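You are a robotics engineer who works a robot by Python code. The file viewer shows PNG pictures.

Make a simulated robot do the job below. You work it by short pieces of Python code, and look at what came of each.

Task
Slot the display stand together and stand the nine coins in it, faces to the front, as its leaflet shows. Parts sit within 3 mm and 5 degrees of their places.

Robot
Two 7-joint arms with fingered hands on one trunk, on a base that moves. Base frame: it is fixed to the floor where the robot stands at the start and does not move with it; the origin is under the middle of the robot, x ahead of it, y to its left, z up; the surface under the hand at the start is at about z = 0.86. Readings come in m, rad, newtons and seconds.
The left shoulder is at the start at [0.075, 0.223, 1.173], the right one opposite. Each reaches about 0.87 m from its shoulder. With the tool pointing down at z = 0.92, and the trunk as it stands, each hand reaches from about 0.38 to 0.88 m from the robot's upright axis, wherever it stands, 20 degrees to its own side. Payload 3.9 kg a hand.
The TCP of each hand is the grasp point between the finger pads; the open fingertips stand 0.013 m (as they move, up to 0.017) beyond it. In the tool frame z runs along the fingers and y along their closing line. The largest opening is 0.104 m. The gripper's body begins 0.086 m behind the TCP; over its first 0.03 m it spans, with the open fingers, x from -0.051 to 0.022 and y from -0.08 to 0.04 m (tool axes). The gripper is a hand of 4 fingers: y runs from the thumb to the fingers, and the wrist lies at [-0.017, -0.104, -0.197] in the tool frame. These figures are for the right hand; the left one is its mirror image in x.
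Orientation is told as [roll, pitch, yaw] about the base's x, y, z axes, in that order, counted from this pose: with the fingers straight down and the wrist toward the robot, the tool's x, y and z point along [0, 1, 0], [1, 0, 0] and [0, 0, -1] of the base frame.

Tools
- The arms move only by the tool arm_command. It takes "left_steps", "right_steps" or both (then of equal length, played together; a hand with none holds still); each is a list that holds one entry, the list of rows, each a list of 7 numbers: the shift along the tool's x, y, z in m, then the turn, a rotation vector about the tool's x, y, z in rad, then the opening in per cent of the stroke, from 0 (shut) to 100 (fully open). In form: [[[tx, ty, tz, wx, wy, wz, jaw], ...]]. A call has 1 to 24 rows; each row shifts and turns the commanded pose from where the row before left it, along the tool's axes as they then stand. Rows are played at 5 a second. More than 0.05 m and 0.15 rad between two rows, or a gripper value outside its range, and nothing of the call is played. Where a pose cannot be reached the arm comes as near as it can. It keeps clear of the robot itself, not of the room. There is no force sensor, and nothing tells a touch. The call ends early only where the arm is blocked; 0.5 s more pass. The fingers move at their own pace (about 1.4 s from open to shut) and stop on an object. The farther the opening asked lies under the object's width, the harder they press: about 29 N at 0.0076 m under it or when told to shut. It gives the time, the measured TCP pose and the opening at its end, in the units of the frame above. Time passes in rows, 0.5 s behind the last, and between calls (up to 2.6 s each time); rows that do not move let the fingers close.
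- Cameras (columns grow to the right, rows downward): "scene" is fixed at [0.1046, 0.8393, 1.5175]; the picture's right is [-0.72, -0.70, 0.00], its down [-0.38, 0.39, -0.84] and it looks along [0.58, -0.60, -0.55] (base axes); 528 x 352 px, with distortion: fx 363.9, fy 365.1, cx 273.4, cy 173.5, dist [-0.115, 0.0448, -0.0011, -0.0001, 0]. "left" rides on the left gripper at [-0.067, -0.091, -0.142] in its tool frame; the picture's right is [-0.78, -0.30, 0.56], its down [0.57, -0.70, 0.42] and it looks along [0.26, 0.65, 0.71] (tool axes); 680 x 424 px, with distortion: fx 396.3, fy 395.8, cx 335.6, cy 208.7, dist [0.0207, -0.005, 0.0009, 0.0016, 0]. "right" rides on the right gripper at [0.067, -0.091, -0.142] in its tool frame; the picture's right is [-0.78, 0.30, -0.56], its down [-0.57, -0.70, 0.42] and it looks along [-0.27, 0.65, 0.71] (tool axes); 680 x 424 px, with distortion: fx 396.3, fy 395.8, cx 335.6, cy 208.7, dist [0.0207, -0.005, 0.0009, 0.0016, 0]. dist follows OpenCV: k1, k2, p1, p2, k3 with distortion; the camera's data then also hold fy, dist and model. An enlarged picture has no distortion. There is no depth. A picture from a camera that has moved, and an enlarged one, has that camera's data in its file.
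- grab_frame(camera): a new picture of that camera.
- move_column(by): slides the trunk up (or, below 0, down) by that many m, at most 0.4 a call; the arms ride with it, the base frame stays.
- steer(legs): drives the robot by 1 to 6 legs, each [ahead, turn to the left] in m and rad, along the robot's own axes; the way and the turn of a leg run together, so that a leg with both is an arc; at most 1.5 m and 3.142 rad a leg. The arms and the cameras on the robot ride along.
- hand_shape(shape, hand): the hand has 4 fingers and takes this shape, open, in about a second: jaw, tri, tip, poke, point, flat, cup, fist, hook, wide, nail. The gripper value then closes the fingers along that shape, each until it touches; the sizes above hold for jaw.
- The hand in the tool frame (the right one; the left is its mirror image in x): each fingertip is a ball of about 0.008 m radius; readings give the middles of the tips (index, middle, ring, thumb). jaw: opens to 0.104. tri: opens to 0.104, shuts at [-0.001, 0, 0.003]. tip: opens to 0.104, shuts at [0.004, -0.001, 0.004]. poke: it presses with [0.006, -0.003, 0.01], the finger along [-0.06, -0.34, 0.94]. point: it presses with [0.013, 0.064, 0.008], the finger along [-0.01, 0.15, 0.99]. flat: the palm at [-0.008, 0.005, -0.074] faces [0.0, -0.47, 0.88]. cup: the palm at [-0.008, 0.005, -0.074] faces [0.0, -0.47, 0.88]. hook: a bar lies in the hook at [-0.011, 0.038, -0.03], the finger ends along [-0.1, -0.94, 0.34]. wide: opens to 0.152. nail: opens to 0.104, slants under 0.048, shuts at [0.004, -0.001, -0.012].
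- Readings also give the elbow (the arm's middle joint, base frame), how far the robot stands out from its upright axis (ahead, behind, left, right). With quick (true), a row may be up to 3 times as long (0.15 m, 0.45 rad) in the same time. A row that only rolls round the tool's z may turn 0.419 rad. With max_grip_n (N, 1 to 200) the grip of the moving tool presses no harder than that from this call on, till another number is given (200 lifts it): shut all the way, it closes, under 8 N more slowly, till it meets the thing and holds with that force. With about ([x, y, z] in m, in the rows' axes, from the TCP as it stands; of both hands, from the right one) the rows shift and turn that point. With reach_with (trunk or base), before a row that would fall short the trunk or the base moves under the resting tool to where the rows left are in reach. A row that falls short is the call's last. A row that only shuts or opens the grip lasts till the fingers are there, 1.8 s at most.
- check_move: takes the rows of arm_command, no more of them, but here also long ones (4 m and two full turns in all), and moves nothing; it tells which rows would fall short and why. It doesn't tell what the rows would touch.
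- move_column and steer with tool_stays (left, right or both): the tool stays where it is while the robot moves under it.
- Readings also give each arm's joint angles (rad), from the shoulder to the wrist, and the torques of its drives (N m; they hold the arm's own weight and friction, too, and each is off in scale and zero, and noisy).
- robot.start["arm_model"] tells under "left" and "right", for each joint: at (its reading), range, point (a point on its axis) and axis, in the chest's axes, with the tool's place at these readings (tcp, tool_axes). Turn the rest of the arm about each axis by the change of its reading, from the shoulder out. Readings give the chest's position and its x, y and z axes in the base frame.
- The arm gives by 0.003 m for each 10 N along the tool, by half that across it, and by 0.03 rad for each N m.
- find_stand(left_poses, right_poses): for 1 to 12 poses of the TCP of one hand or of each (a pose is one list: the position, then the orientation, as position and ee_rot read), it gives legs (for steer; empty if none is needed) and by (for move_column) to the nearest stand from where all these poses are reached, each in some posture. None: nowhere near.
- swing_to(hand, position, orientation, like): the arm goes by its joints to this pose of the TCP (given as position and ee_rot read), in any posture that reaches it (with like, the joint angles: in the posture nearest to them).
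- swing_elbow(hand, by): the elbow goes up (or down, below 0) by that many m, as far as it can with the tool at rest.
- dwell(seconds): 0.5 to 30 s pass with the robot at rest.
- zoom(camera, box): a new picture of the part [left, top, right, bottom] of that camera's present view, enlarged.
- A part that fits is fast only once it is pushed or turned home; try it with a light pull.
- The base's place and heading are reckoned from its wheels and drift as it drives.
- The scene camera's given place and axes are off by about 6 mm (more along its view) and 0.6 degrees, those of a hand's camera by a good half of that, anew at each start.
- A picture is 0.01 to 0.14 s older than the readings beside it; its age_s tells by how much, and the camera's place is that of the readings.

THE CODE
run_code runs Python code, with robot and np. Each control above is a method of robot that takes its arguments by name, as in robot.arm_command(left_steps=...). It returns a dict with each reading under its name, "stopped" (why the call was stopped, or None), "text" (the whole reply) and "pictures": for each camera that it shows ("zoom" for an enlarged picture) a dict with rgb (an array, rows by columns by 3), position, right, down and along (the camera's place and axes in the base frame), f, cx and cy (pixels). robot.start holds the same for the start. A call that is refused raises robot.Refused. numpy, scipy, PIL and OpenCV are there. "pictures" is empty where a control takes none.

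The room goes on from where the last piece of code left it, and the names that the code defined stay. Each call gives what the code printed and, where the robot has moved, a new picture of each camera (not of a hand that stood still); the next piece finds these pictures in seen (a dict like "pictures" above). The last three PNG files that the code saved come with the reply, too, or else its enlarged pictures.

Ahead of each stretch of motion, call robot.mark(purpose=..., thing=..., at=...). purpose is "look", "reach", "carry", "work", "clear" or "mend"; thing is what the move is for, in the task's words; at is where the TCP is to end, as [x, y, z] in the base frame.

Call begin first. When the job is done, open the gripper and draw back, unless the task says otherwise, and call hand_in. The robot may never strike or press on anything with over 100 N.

Request:
begin()

```text
The code runs in /workdir/runs/start0.
time: 0.0
left_position: [0.4636, 0.3928, 1.0637]
left_ee_rot: [0.001, 0.001, 0.0]
left_width: 0.1035
left_shape: jaw
left_fingertips: [[-0.0114, 0.0595, 0.003], [0.0108, 0.0597, 0.0035], [0.0349, 0.0601, -0.0008], [-0.0009, -0.0604, 0.0012]]
left_joint angles: [0.236, 0.675, 0.428, 2.323, 0.808, -1.977, 0.255]
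left_joint torques: [11.11, 11.7, 2.64, 5.09, -0.56, 0.94, 0.03]
left_elbow: [0.1637, 0.41, 0.9682]
right_position: [0.5062, -0.0222, 1.1838]
right_ee_rot: [-0.001, 0.0, 0.0]
right_width: 0.1037
right_shape: jaw
right_fingertips: [[0.0118, 0.0591, 0.0022], [-0.0115, 0.061, 0.0044], [-0.0352, 0.0593, 0.0003], [0.0002, -0.0598, 0.0012]]
right_joint angles: [1.637, 0.953, -0.89, 1.784, -1.845, 1.73, -2.028]
right_joint torques: [14.56, 4.21, 7.96, -2.71, -0.08, -0.29, 0.1]
right_elbow: [0.3336, -0.3545, 1.2764]
trunk travel left (down, up): [-0.625, 0.315]
robot x, y, heading: [-0.0024, -0.0001, -0.002]
stands out: [0.582, 0.235, 0.484, 0.428]
chest position: [0.0008, 0.0004, 1.172]
chest axes: [[1.0, 0.0, -0.0002], [0.0, 1.0, -0.0001], [0.0002, 0.0001, 1.0]]
at 0 s; pictures: scene, right, left
```

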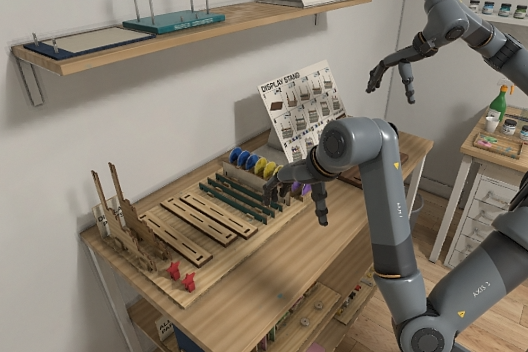

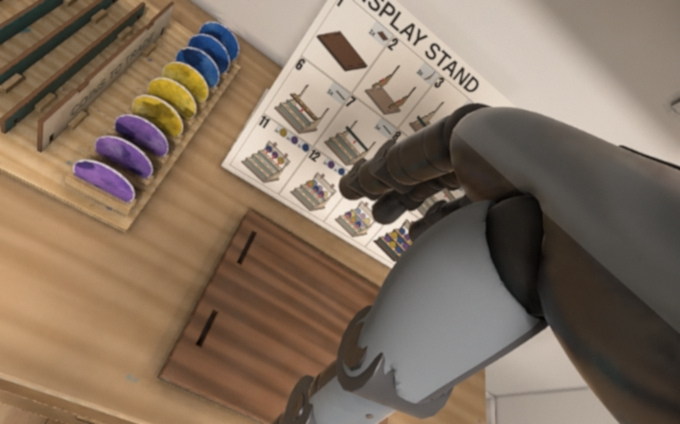

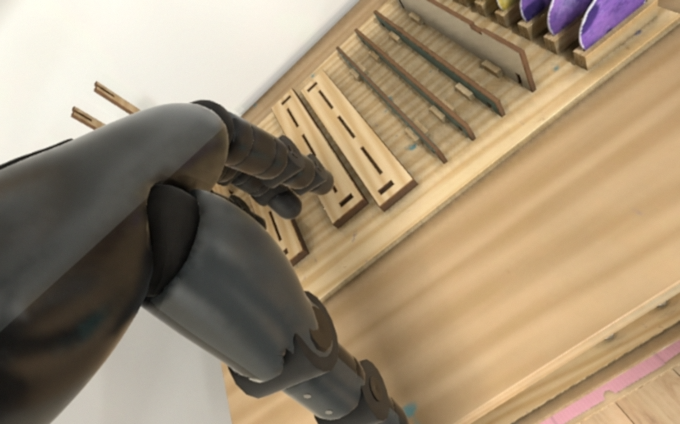

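```python
import json
from PIL import Image
print(robot.start.keys())
print(robot.start['arm_model'])
for k,p in robot.start['pictures'].items():
    print(k,{a:b for a,b in p.items() if a!='rgb'})
z=robot.zoom(camera='scene',box=[250,55,360,170])
print({a:(b if a!='rgb' else b.shape) for a,b in z['pictures']['zoom'].items()})
z2=robot.zoom(camera='right',box=[210,0,500,280])
z3=robot.zoom(camera='scene',box=[80,140,320,320])
```

```text
dict_keys(['stopped', 'text', 'time', 'left_position', 'left_ee_rot', 'left_width', 'left_shape', 'left_fingertips', 'left_joint angles', 'left_joint torques', 'left_elbow', 'right_position', 'right_ee_rot', 'right_width', 'right_shape', 'right_fingertips', 'right_joint angles', 'right_joint torques', 'right_elbow', 'trunk travel left (down, up)', 'robot x, y, heading', 'stands out', 'chest position', 'chest axes', 'pictures', 'arm_model'])
{'left': {'at': [0.23492, 0.67579, 0.4283, 2.32373, 0.80774, -1.97798, 0.25412], 'range': [[-1.15192, 2.96706], [-0.40143, 2.56563], [-2.56563, 2.56563], [0.03491, 2.51327], [-2.86234, 2.86234], [-2.00713, 2.00713], [-3.00197, 3.00197]], 'point': [[0.0698, 0.1534, 0.0001], [0.0746, 0.2228, 0.0006], [0.0934, 0.2764, -0.0649], [0.1625, 0.4093, -0.2042], [0.236, 0.4029, -0.1185], [0.3576, 0.409, 0.0881], [0.3907, 0.409, 0.0442]], 'axis': [[0.0001, -0.9553, -0.2956], [0.9725, -0.0688, 0.2226], [-0.2167, -0.6181, 0.7556], [0.4818, -0.7409, -0.4679], [-0.4713, 0.231, -0.8512], [-0.2009, -0.9678, -0.1514], [-0.6019, 0.0, 0.7986]], 'slides': [False, False, False, False, False, False, False], 'tcp': [0.462, 0.3922, -0.1084], 'tool_axes': [[0.0001, 1.0, 0.0001], [1.0, -0.0001, 0.0001], [0.0001, 0.0001, -1.0]]}, 'right': {'at': [1.63642, 0.95243, -0.89012, 1.78373, -1.84429, 1.7298, -2.02755], 'range': [[-1.15192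, 2.96706], [-0.40143, 2.56563], [-2.56563, 2.56563], [0.03491, 2.51327], [-2.86234, 2.86234], [-2.00713, 2.00713], [-3.00197, 3.00197]], 'point': [[0.0698, -0.1536, 0.0001], [0.0903, -0.2167, 0.021], [0.1591, -0.2657, 0.0409], [0.3324, -0.3566, 0.1006], [0.3857, -0.2714, 0.1525], [0.4, -0.0389, 0.2093], [0.4331, -0.0389, 0.1654]], 'axis': [[-0.0001, -0.9554, 0.2954], [0.0658, -0.2948, -0.9533], [0.7929, -0.5646, 0.2293], [-0.4324, -0.256, 0.8646], [0.2522, 0.8862, 0.3886], [-0.7167, 0.4409, -0.5403], [0.602, 0.0001, -0.7985]], 'slides': [False, False, False, False, False, False, False], 'tcp': [0.5045, -0.0221, 0.0128], 'tool_axes': [[-0.0002, 1.0, 0.0], [1.0, 0.0002, 0.0003], [0.0003, 0.0, -1.0]]}}
scene {'position': array([0.1046, 0.8393, 1.5175]), 'right': array([-0.7185, -0.6955,  0.    ]), 'down': array([-0.3792,  0.3917, -0.8383]), 'along': array([ 0.583 , -0.6023, -0.5452]), 'f': 363.9, 'cx': 273.4, 'cy': 173.5, 'fy': 365.1, 'dist': array([-1.15e-01,  4.48e-02, -1.10e-03, -1.00e-04,  0.00e+00]), 'model': 'radial', 'age_s': 0.047}
right {'position': array([0.4126, 0.0466, 1.3267]), 'right': array([ 0.2962, -0.7755,  0.5576]), 'down': array([-0.7016, -0.5728, -0.4238]), 'along': array([ 0.648 , -0.2658, -0.7138]), 'f': 396.3, 'cx': 335.6, 'cy': 208.7, 'fy': 395.8, 'dist': array([ 0.0207, -0.005 ,  0.0009,  0.0016,  0.    ]), 'model': 'radial', 'age_s': 0.043}
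left {'position': array([0.3712, 0.3252, 1.2059]), 'right': array([-0.2976, -0.775 , -0.5575]), 'down': array([-0.7001,  0.5742, -0.4244]), 'along': array([ 0.649 ,  0.264 , -0.7135]), 'f': 396.3, 'cx': 335.6, 'cy': 208.7, 'fy': 395.8, 'dist': array([ 0.0207, -0.005 ,  0.0009,  0.0016,  0.    ]), 'model': 'radial', 'age_s': 0.043}
{'position': array([0.1046, 0.8393, 1.5175]), 'right': array([-0.7185, -0.6955,  0.    ]), 'down': array([-0.3792,  0.3917, -0.8383]), 'along': array([ 0.583 , -0.6023, -0.5452]), 'f': 1104.8, 'cx': 166.0, 'cy': 364.7, 'age_s': 0.047, 'rgb': (354, 528, 3)}
at 0 s; pictures: 002_zoom.png, 003_zoom.png, 004_zoom.png
```

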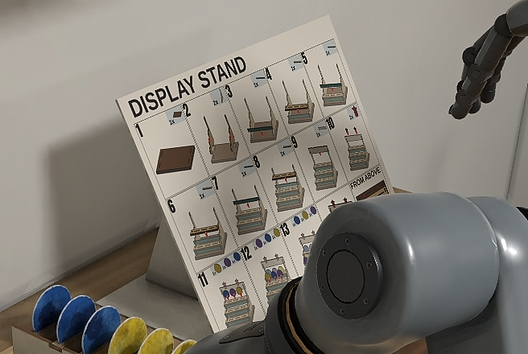

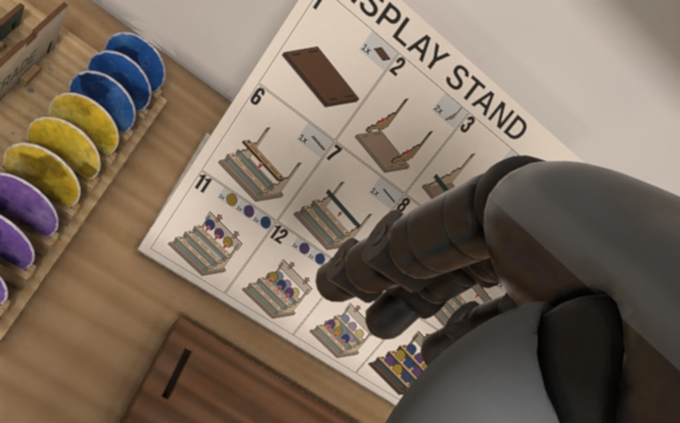

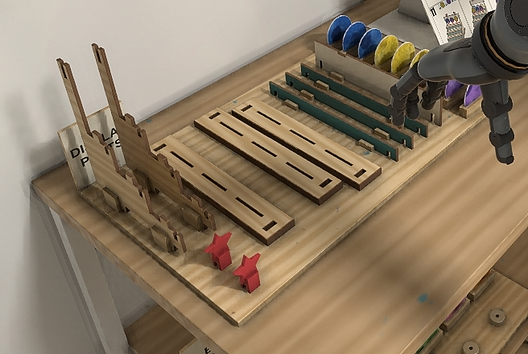

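```python
import os
print(os.getcwd(), os.listdir('.'))
def Z(cam,box,name=None,up=1):
    r=robot.zoom(camera=cam,box=box)
    p=r['pictures']['zoom']
    if name:
        im=Image.fromarray(p['rgb'])
        if up!=1: im=im.resize((int(im.width*up),int(im.height*up)),Image.LANCZOS)
        im.save(name)
    return p
a=Z('scene',[262,72,322,112],'a.png',2)
b=Z('scene',[295,70,355,110],'b.png',2)
c=Z('scene',[272,105,342,152],'c.png',2)
```

```text
/workdir/runs/start0 ['now.json', '.link', '.new', '.mark', '.shown', 'printed.txt', 'pics']
at 0 s; pictures: a.png, b.png, c.png
```

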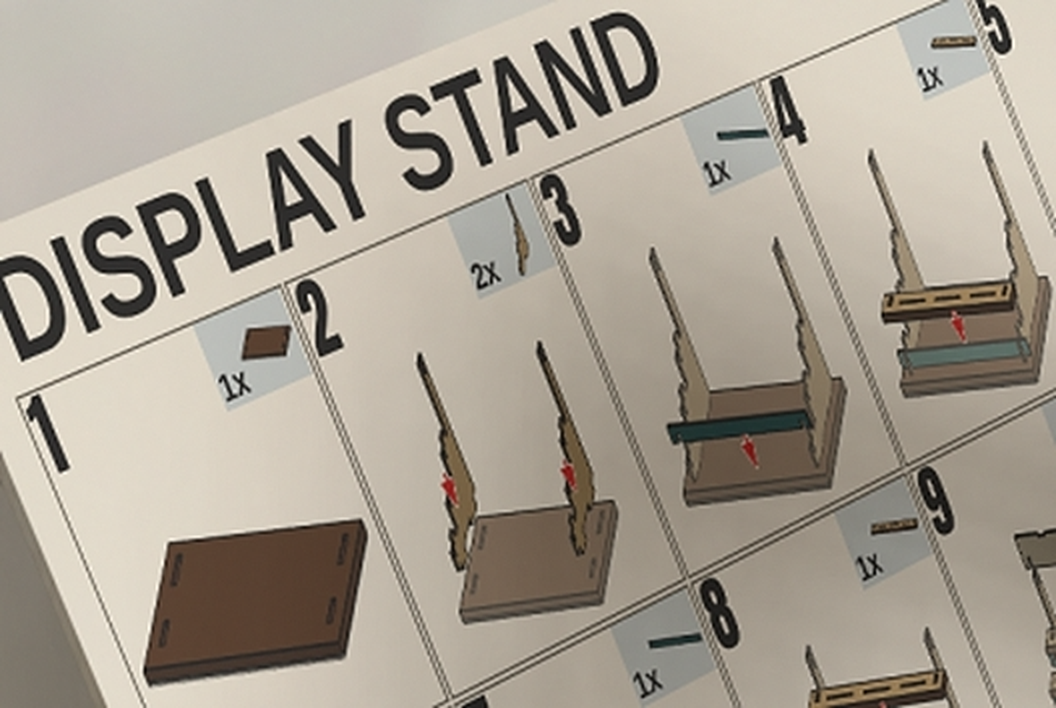

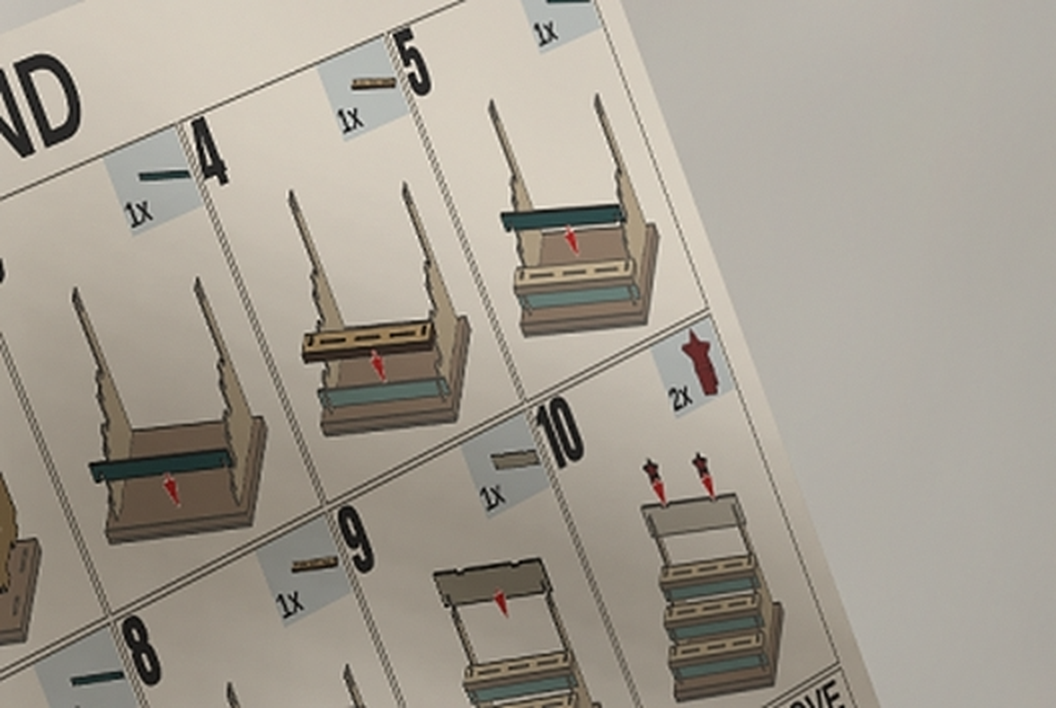

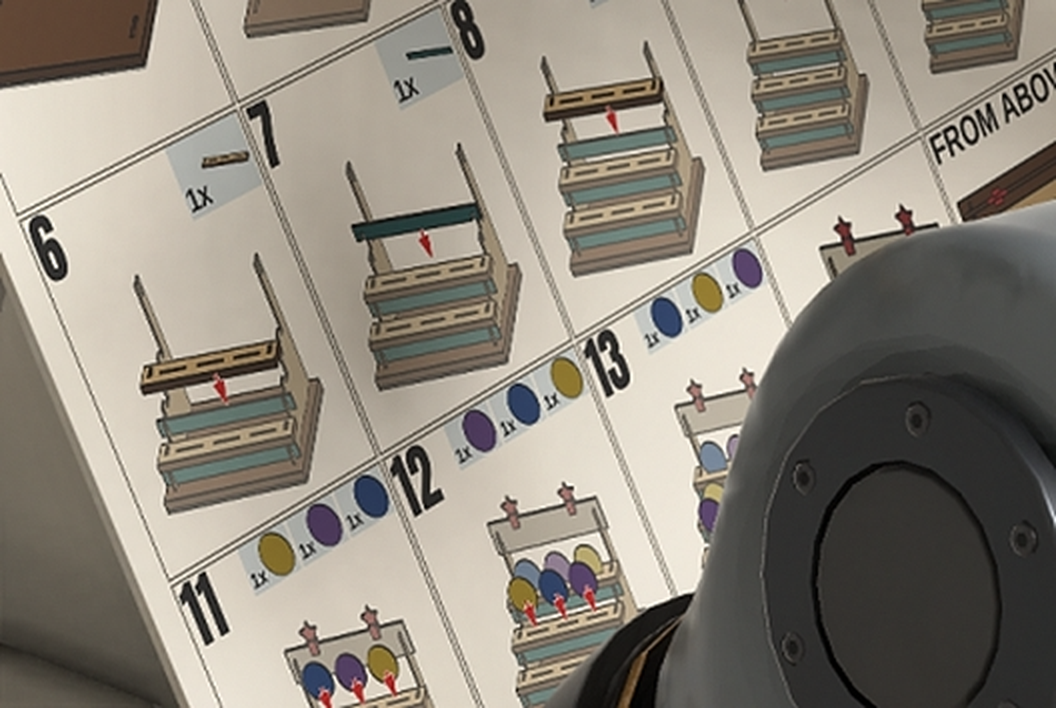

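```python
a=Z('right',[235,120,345,215],'a.png',1.6)
b=Z('right',[320,180,430,275],'b.png',1.6)
c=Z('right',[290,10,450,130],'c.png',1.6)
```

```text
at 0 s; pictures: a.png, b.png, c.png
```

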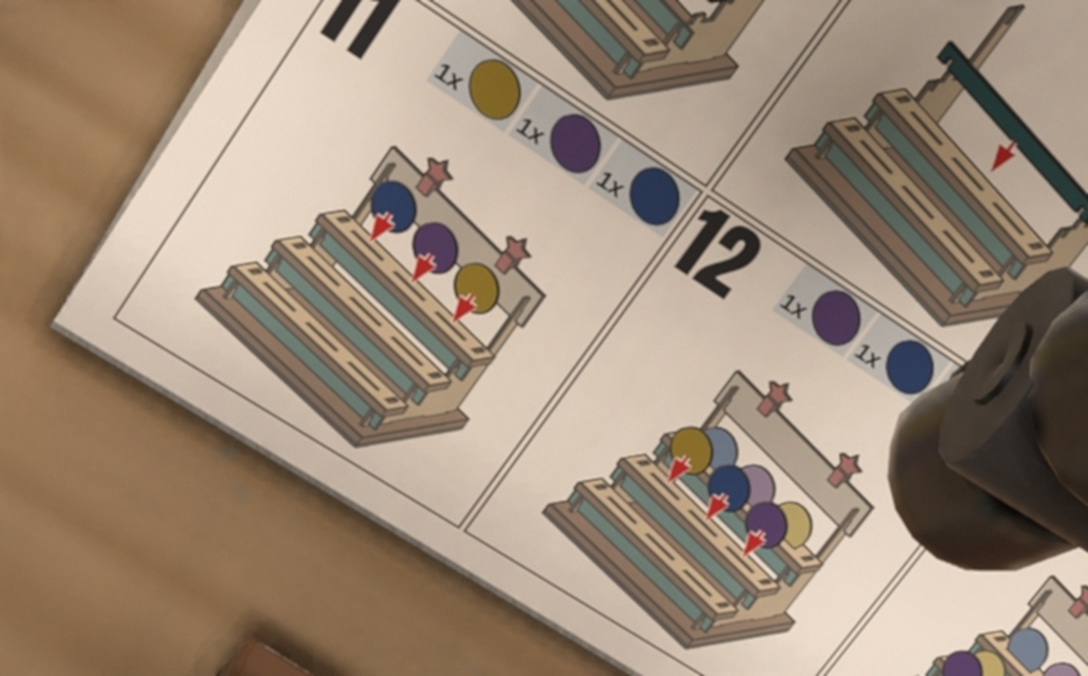

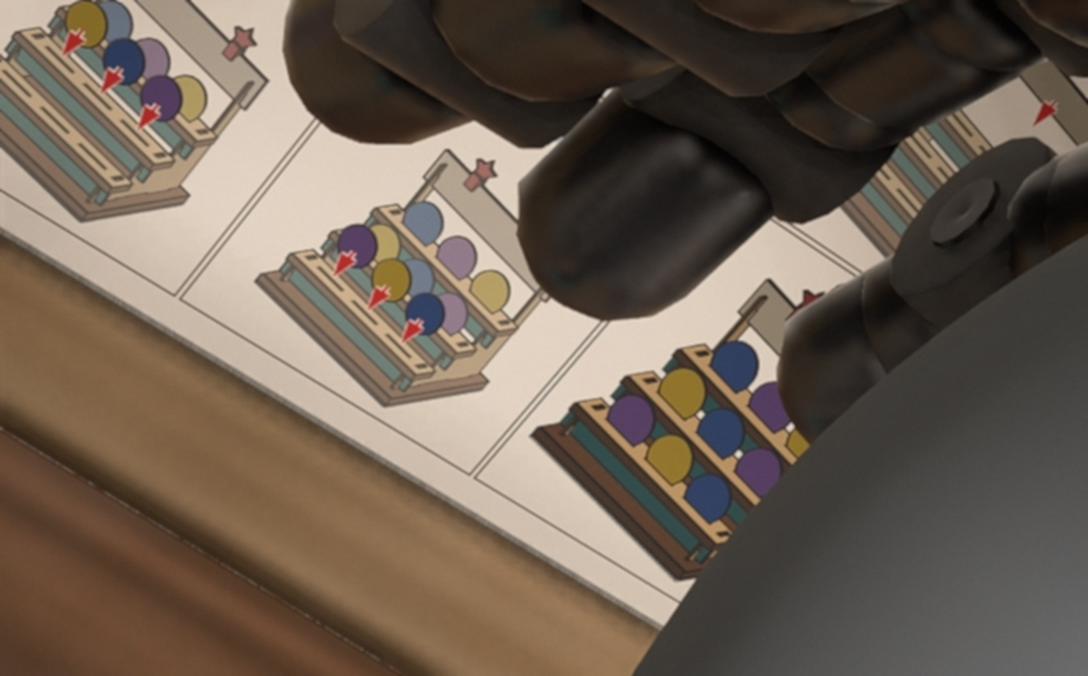

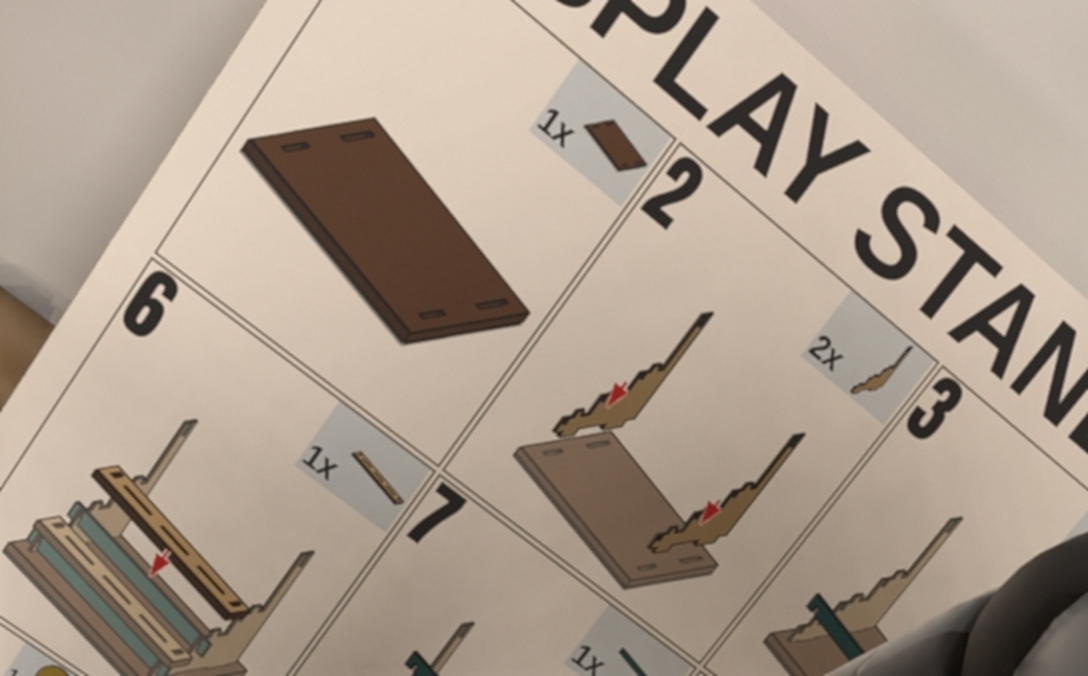

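```python
a=Z('scene',[85,155,185,280],'a.png',2.2)
b=Z('scene',[130,185,265,300],'b.png',2.2)
c=Z('scene',[190,140,320,230],'c.png',2.2)
```

```text
at 0 s; pictures: a.png, b.png, c.png
```

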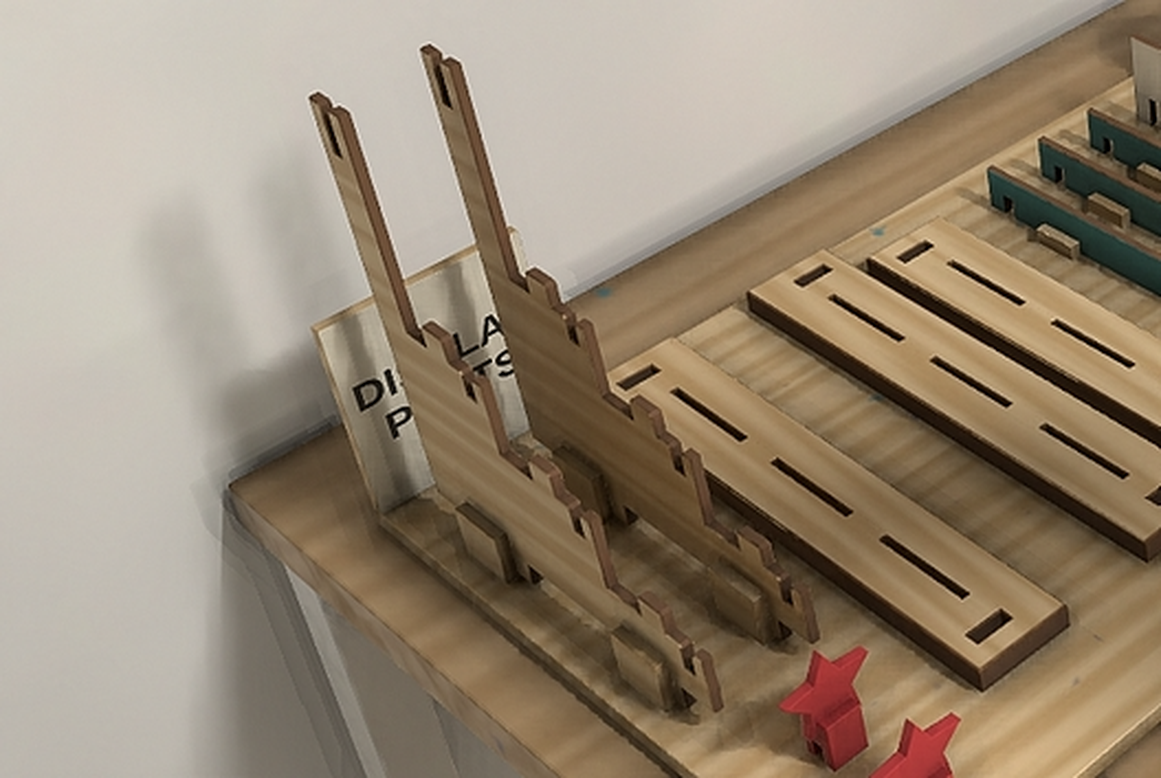

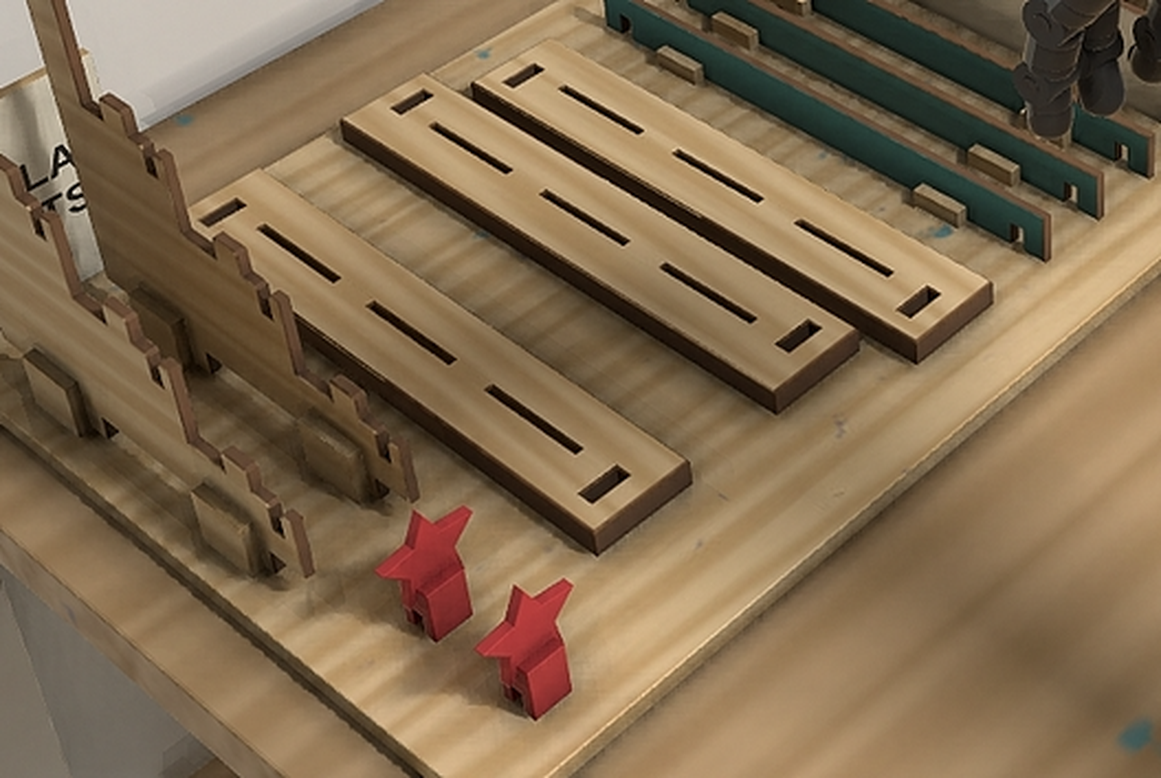

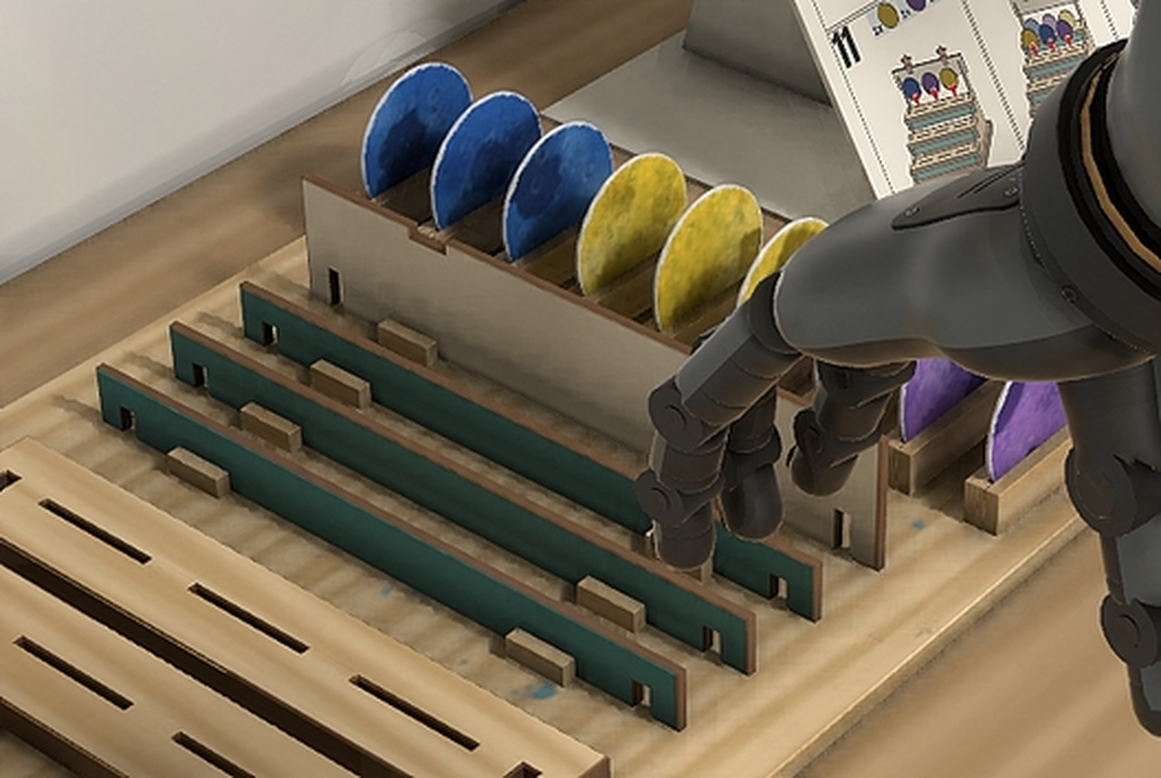

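```python
import cv2
from scipy.spatial.transform import Rotation as Rot
from scipy.optimize import least_squares
np.set_printoptions(precision=4,suppress=True,linewidth=160)
def camR(p):
    R=np.stack([p['right'],p['down'],p['along']],1)
    u,s,vt=np.linalg.svd(R); return u@vt
def Kof(p): return np.array([[p['f'],0,p['cx']],[0,p.get('fy',p['f']),p['cy']],[0,0,1.]])
def ray(p,u,v):
    d=p.get('dist',None)
    if d is None: x=np.array([(u-p['cx'])/p['f'],(v-p['cy'])/p.get('fy',p['f']),1])
    else:
        q=cv2.undistortPoints(np.array([[[u,v]]],float),Kof(p),np.array(d,float))[0,0]; x=np.array([q[0],q[1],1])
    r=camR(p)@x; return r/np.linalg.norm(r)
def hit(p,u,v,val,ax=2):
    r=ray(p,u,v); o=np.array(p['position']); return o+r*(val-o[ax])/r[ax]
def proj(p,P):
    P=np.atleast_2d(np.array(P,float)); X=(P-p['position'])@camR(p)
    d=p.get('dist',None)
    if d is None: return np.stack([X[:,0]/X[:,2]*p['f']+p['cx'],X[:,1]/X[:,2]*p.get('fy',p['f'])+p['cy']],1)
    return cv2.projectPoints(X,np.zeros(3),np.zeros(3),Kof(p),np.array(d,float))[0][:,0]
def tri(obs):
    A=np.zeros((3,3));b=np.zeros(3)
    for p,u,v in obs:
        r=ray(p,u,v);M=np.eye(3)-np.outer(r,r);A+=M;b+=M@p['position']
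    X=np.linalg.solve(A,b)
    return X,[np.linalg.norm(np.cross(X-p['position'],ray(p,u,v))) for p,u,v in obs]
S0=robot.start['pictures']
PICS={}
def scaled(p,up):
    q=dict(p); im=Image.fromarray(p['rgb']); 
    W,H=im.size
    q['rgb']=np.array(im.resize((int(round(W*up)),int(round(H*up))),Image.LANCZOS))
    q['f']=p['f']*up; q['cx']=(p['cx']+.5)*up-.5; q['cy']=(p['cy']+.5)*up-.5
    if 'fy' in p: q['fy']=p['fy']*up
    return q
def Z(cam,box,name,up=None):
    if up is None: up=2 if cam=='scene' else 1.5
    r=robot.zoom(camera=cam,box=[float(b) for b in box])
    p=scaled(r['pictures']['zoom'],up); p['cam']=cam
    p['state']={k:v for k,v in r.items() if k not in('pictures','text')}
    PICS[name]=p
    Image.fromarray(p['rgb']).save(name+'.png')
    return p
Z('right',[0,0,260,240],'r0a')
Z('right',[140,190,400,424],'r0b')
Z('left',[250,0,680,268],'l0a')
```

```text
at 0 s; pictures: r0a.png, r0b.png, l0a.png
```

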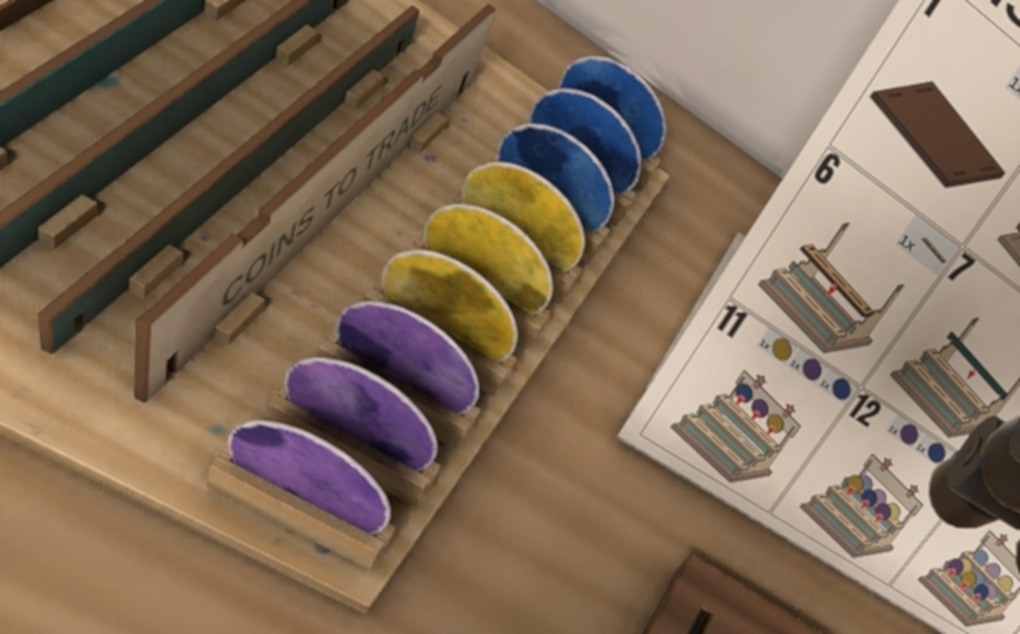

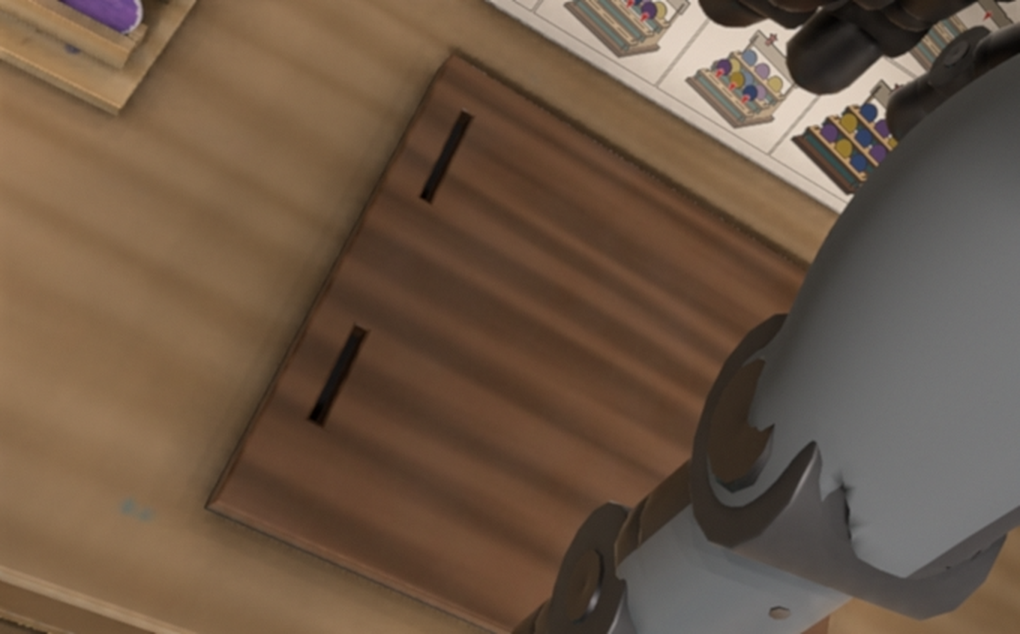

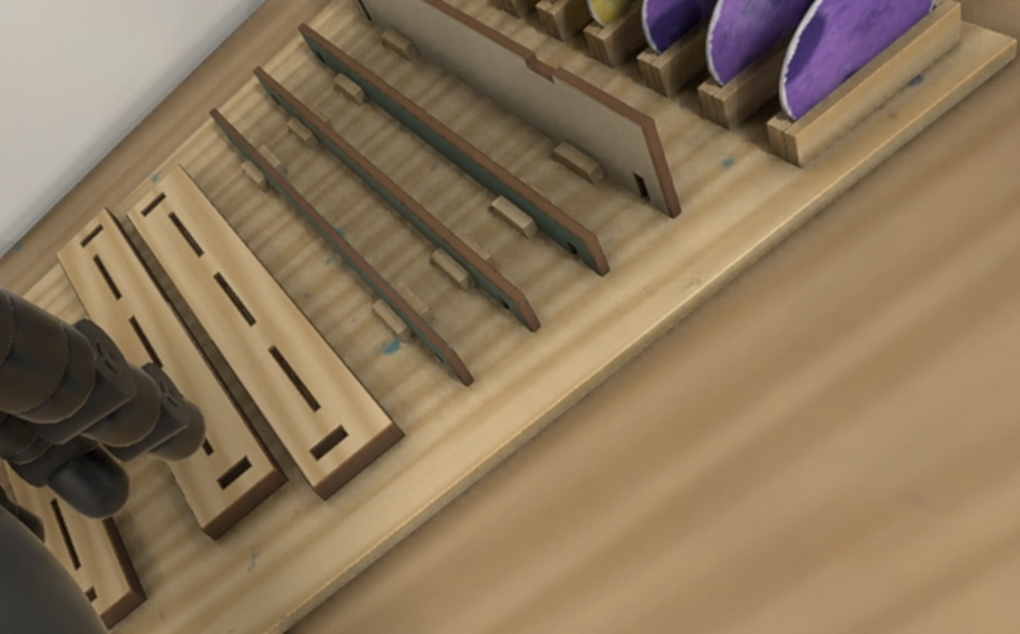

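```python
Z('scene',[85,155,185,280],'s0a',2.2)
Z('scene',[130,185,265,300],'s0b',2.2)
Z('scene',[190,140,320,230],'s0c',2.2)
P=PICS
# shelf C near right top corner, near left top corner ; riser 1 near bottom corner, header near bottom
for nm,obs in {
 'shelfC near R top':[(P['s0b'],992,283),(P['l0a'],394,423)],
 'shelfC near L top':[(P['s0b'],917,338),(P['l0a'],313,485)],
 'shelfC near L bot':[(P['s0b'],917,362),(P['l0a'],324,499)],
 'shelfC far R top':[(P['s0b'],550,38),(P['l0a'],180,164)],
 'shelfB near L top':[(P['s0b'],776,391),(P['l0a'],203,527)],
 'shelfB near L bot':[(P['s0b'],777,414),(P['l0a'],216,540)],
 'riser1 near bot':[(P['s0c'],680,729),(P['l0a'],466,385)],
 'riser1 far top':[(P['s0c'],98,367),(P['l0a'],209,112)],
 'riser3 near bot':[(P['s0c'],814,620),(P['l0a'],602,275),(P['r0a'],42,349)],
 'header near bot':[(P['s0c'],880,569),(P['l0a'],672,217),(P['r0a'],135,397)],
 'header far top':[(P['s0c'],303,180),(P['r0a'],487,4)],
 'tray corner':[(P['l0a'],1016,38),(P['r0a'],366,602)],
 }.items():
    X,e=tri(obs); print(nm,X,np.round(np.array(e)*1000,1))
print('base',[hit(P['r0b'],u,v,0.875) for u,v in [(455,55),(210,505),(467,115),(427,200),(360,328),(317,422)]])
print('stars',[hit(P['s0b'],u,v,0.868) for u,v in [(436,642),(534,720)]])
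print('sides',[hit(P['s0a'],u,v,0.875) for u,v in [(716,712),(811,642)]])
print('table',[hit(S0['scene'],u,v,0.86) for u,v in [(82,232),(432,140),(250,350),(330,263)]])
```

```text
shelfC near R top [0.6323 0.3531 0.8837] [1. 1.]
shelfC near L top [0.6283 0.3969 0.8863] [1.1 1.1]
shelfC near L bot [0.6276 0.398  0.8748] [0.9 0.9]
shelfC far R top [0.8978 0.3765 0.8844] [2.5 2.5]
shelfB near L top [0.6457 0.4525 0.8862] [1.7 1.7]
shelfB near L bot [0.6448 0.4535 0.8749] [1.1 1.1]
riser1 near bot [0.6352 0.3196 0.8727] [0.9 0.9]
riser1 far top [0.8994 0.3436 0.897 ] [2.7 2.7]
riser3 near bot [0.638  0.2513 0.8736] [2.3 2.8 3.9]
header near bot [0.6412 0.2167 0.8736] [1.8 2.7 3.4]
header far top [0.9068 0.2427 0.9247] [0.9 0.9]
tray corner [0.6148 0.0983 0.8764] [1.5 1.5]
base [array([ 0.727 , -0.0076,  0.875 ]), array([ 0.5008, -0.0181,  0.875 ]), array([ 0.7017, -0.0279,  0.875 ]), array([ 0.6516, -0.0316,  0.875 ]), array([ 0.585 , -0.0339,  0.875 ]), array([ 0.544 , -0.0375,  0.875 ])]
stars [array([0.6486, 0.6003, 0.868 ]), array([0.5976, 0.5959, 0.868 ])]
sides [array([0.6994, 0.6185, 0.875 ]), array([0.7043, 0.5739, 0.875 ])]
table [array([0.9796, 0.6864, 0.86  ]), array([ 0.5249, -0.4973,  0.86  ]), array([0.4067, 0.5922, 0.86  ]), array([0.4331, 0.3026, 0.86  ])]
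at 0 s; pictures: s0a.png, s0b.png, s0c.png
```

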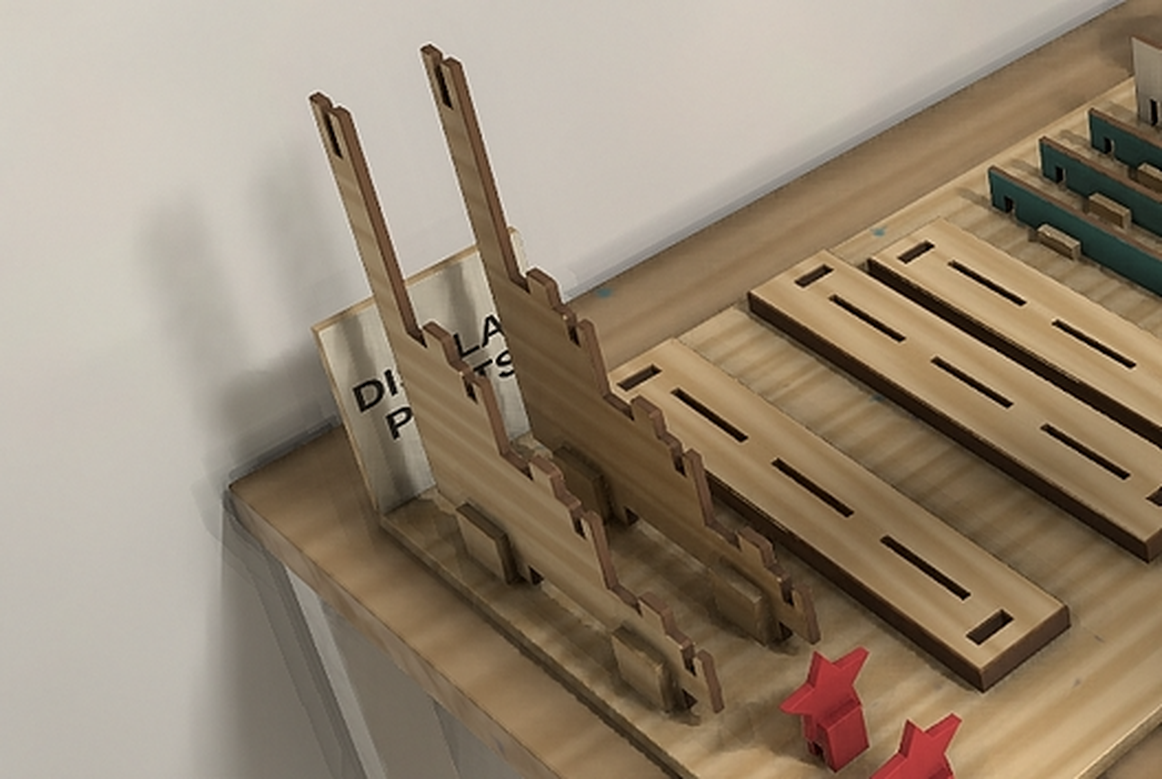

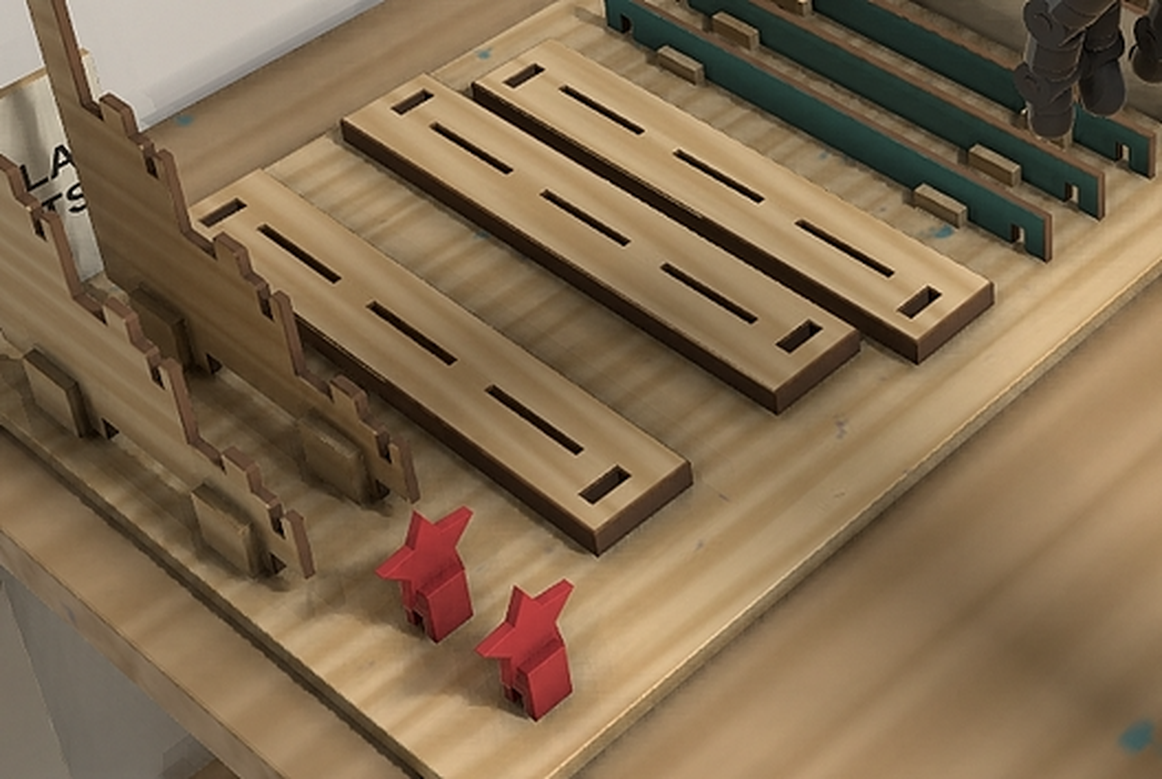

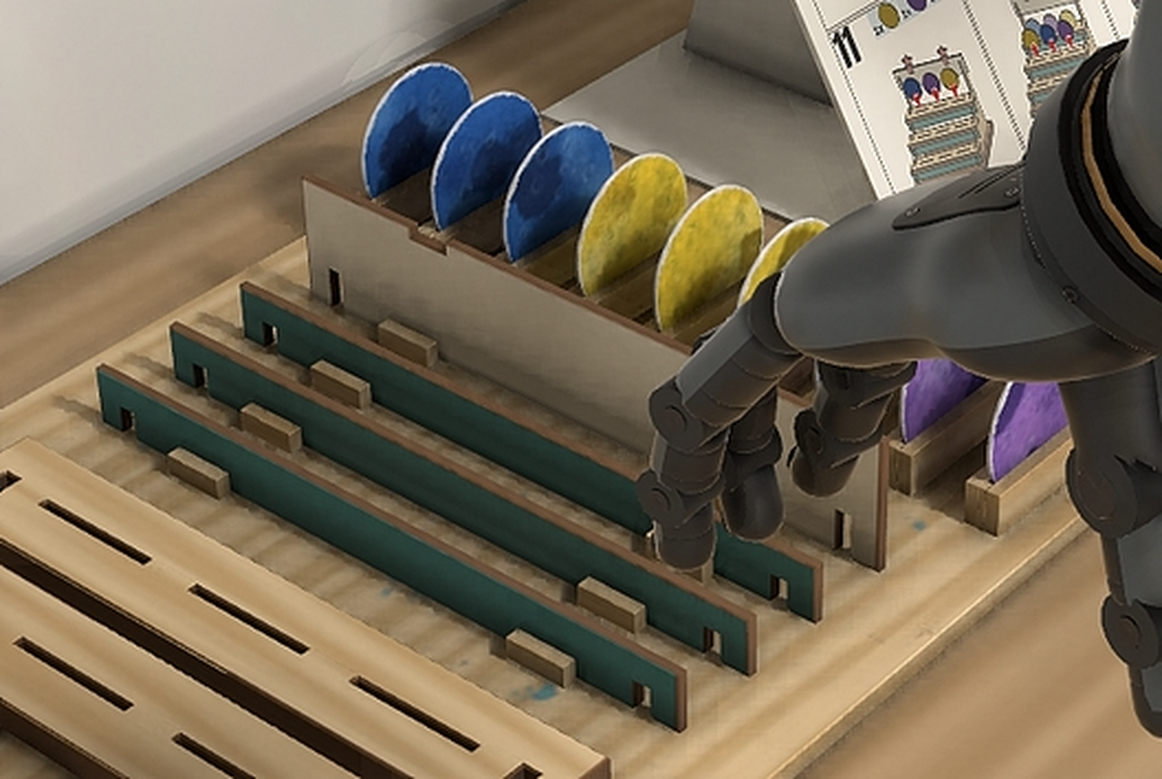

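```python
AM=robot.start['arm_model']
R0=np.array([[0,1,0],[1,0,0],[0,0,-1.]]).T
def rpy2R(rpy): return Rot.from_euler('xyz',rpy).as_matrix()@R0
def R2rpy(R): return Rot.from_matrix(R@R0.T).as_euler('xyz')
def fk(hand,q,full=False):
    m=AM[hand]; R=np.eye(3); t=np.zeros(3); pts=[];axs=[]
    for i in range(7):
        a=np.array(m['axis'][i]);a/=np.linalg.norm(a); p=np.array(m['point'][i])
        pts.append(R@p+t); axs.append(R@a)
        Ri=Rot.from_rotvec(a*(q[i]-m['at'][i])).as_matrix()
        t=t+R@(p-Ri@p); R=R@Ri
    T=R@np.array(m['tcp'])+t; Rt=R@np.array(m['tool_axes']).T
    return (T,Rt,np.array(pts),np.array(axs)) if full else (T,Rt)
print(fk('right',robot.start['right_joint angles']))
d=np.pi/180
poses=[[0.82,0.62,0.96,0,0,95*d],[0.66,-0.27,0.96,0,0,93*d],[0.77,0.33,0.89,0,0,95*d],[0.53,-0.16,0.91,0,0,3*d],[0.87,0.17,0.93,0,0,5*d]]
for ps in [poses,poses[:1],poses[1:],[[0.95,0.0,0.9,0,0,0]],[[1.0,0.0,0.9,0,0,0]],[[1.05,0.0,0.9,0,0,0]]]:
    try:
        r=robot.find_stand(right_poses=ps); print(r['text'] if isinstance(r,dict) and 'text' in r else r)
    except Exception as e: print('E',e)
Z('scene',[0,0,400,130],'sA',2)
Z('scene',[300,150,528,352],'sB',2)
```

```text
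(array([ 0.5046, -0.0223,  0.0132]), array([[-0.0001,  1.    ,  0.0017],
       [ 1.    ,  0.0001, -0.0006],
       [-0.0006,  0.0017, -1.    ]]))
legs: None
by: None
legs: [[0.0, 0.983], [0.2704, 0.0], [0.0, 0.588]]
by: 0.0
legs: [[0.0, 0.785], [0.2121, 0.0], [0.0, -0.524]]
by: 0.0
legs: [[0.15, 0.0], [0.0, 0.524]]
by: -0.1
legs: [[0.0, -0.464], [0.1677, 0.0], [0.0, 1.511]]
by: -0.1
legs: [[0.0, -0.321], [0.2372, 0.0], [0.0, 1.892]]
by: 0.0
at 0 s; pictures: scene, sA.png, sB.png
```

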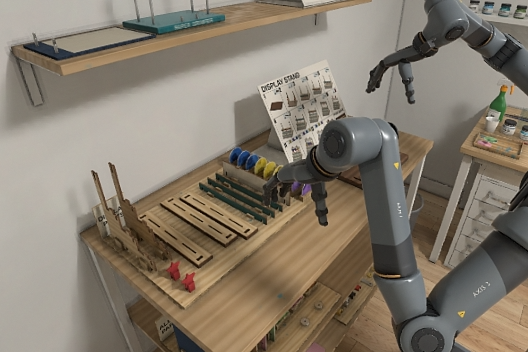

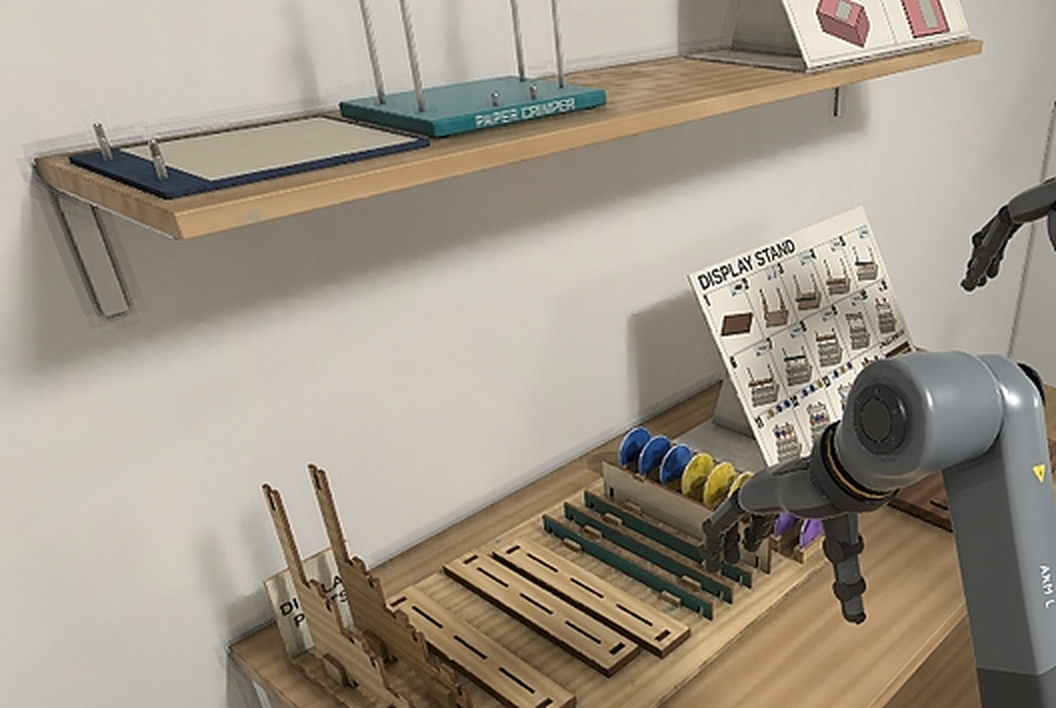

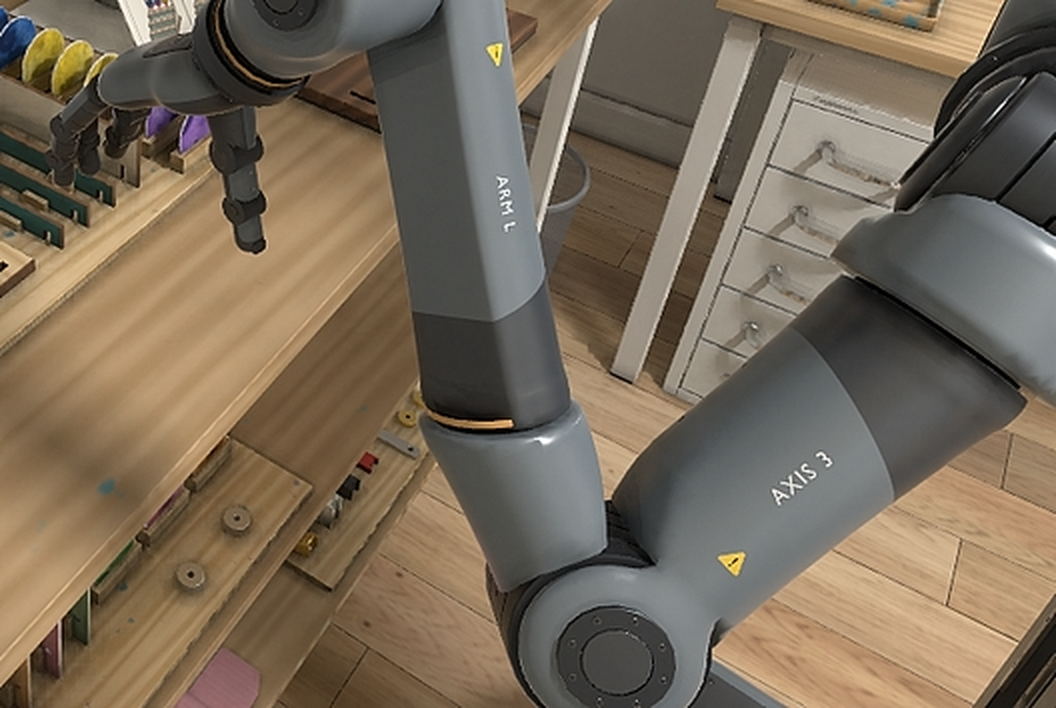

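```python
print('edge',[hit(S0['right'],u,v,0.86) for u,v in [(2,374),(160,420)]],[hit(S0['left'],u,v,0.86) for u,v in [(460,420),(678,282)]])
print('edge scene',[hit(P['sB'],u,v,0.86) for u,v in [(2,655),(395,240),(605,5)]])
print('wall',[hit(P['sA'],u,v,0.86) for u,v in [(230,645),(720,378)]])
print('shelf back',hit(P['sA'],35,160,1.0,0),hit(P['sA'],35,160,0.98,0))
for z in (1.35,1.4): print([hit(P['sA'],u,v,z) for u,v in [(35,160),(176,213),(982,41)]])
print('leaflet',[hit(S0['right'],u,v,0.865) for u,v in [(222,165),(385,265)]])
print(tri([(P['sA'],688,275),(S0['right'],343,-8)]))
def standof(legs):
    x=y=h=0
    for a,t in legs:
        if abs(t)<1e-6: x+=a*np.cos(h);y+=a*np.sin(h)
        else: h+=t
    return x,y,h
for x in (1.08,1.12,1.2,1.3):
    r=robot.find_stand(right_poses=[[x,0.0,0.9,0,0,0]]); print(x,r.get('legs'),r.get('by'), standof(r['legs']) if r.get('legs') else None)
```

```text
edge [array([0.4513, 0.0964, 0.86  ]), array([ 0.4703, -0.0431,  0.86  ])] [array([0.4292, 0.427 , 0.86  ]), array([0.4448, 0.2459, 0.86  ])]
edge scene [array([0.4177, 0.5854, 0.86  ]), array([0.4517, 0.1087, 0.86  ]), array([ 0.4989, -0.401 ,  0.86  ])]
wall [array([0.9823, 0.6922, 0.86  ]), array([ 1.0616, -0.1272,  0.86  ])]
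shelf back [1.     0.6892 1.3507] [0.98   0.6925 1.3545]
[array([1.0039, 0.6885, 1.35  ]), array([0.7714, 0.6644, 1.35  ]), array([ 0.859 , -0.4689,  1.35  ])]
[array([0.7355, 0.7335, 1.4   ]), array([0.5724, 0.7166, 1.4   ]), array([ 0.6338, -0.0784,  1.4   ])]
leaflet [array([0.7703, 0.0576, 0.865 ]), array([ 0.7961, -0.2441,  0.865 ])]
(array([0.9264, 0.0622, 1.1052]), [np.float64(0.01178363789913975), np.float64(0.011783637899139644)])
1.08 [[0.0, -0.321], [0.2372, 0.0], [0.0, 1.892]] -0.1 (np.float64(0.2250839134141015), np.float64(-0.07484030947419487), 1.571)
1.12 None None None
1.2 None None None
1.3 None None None
at 0 s; pictures: scene
```

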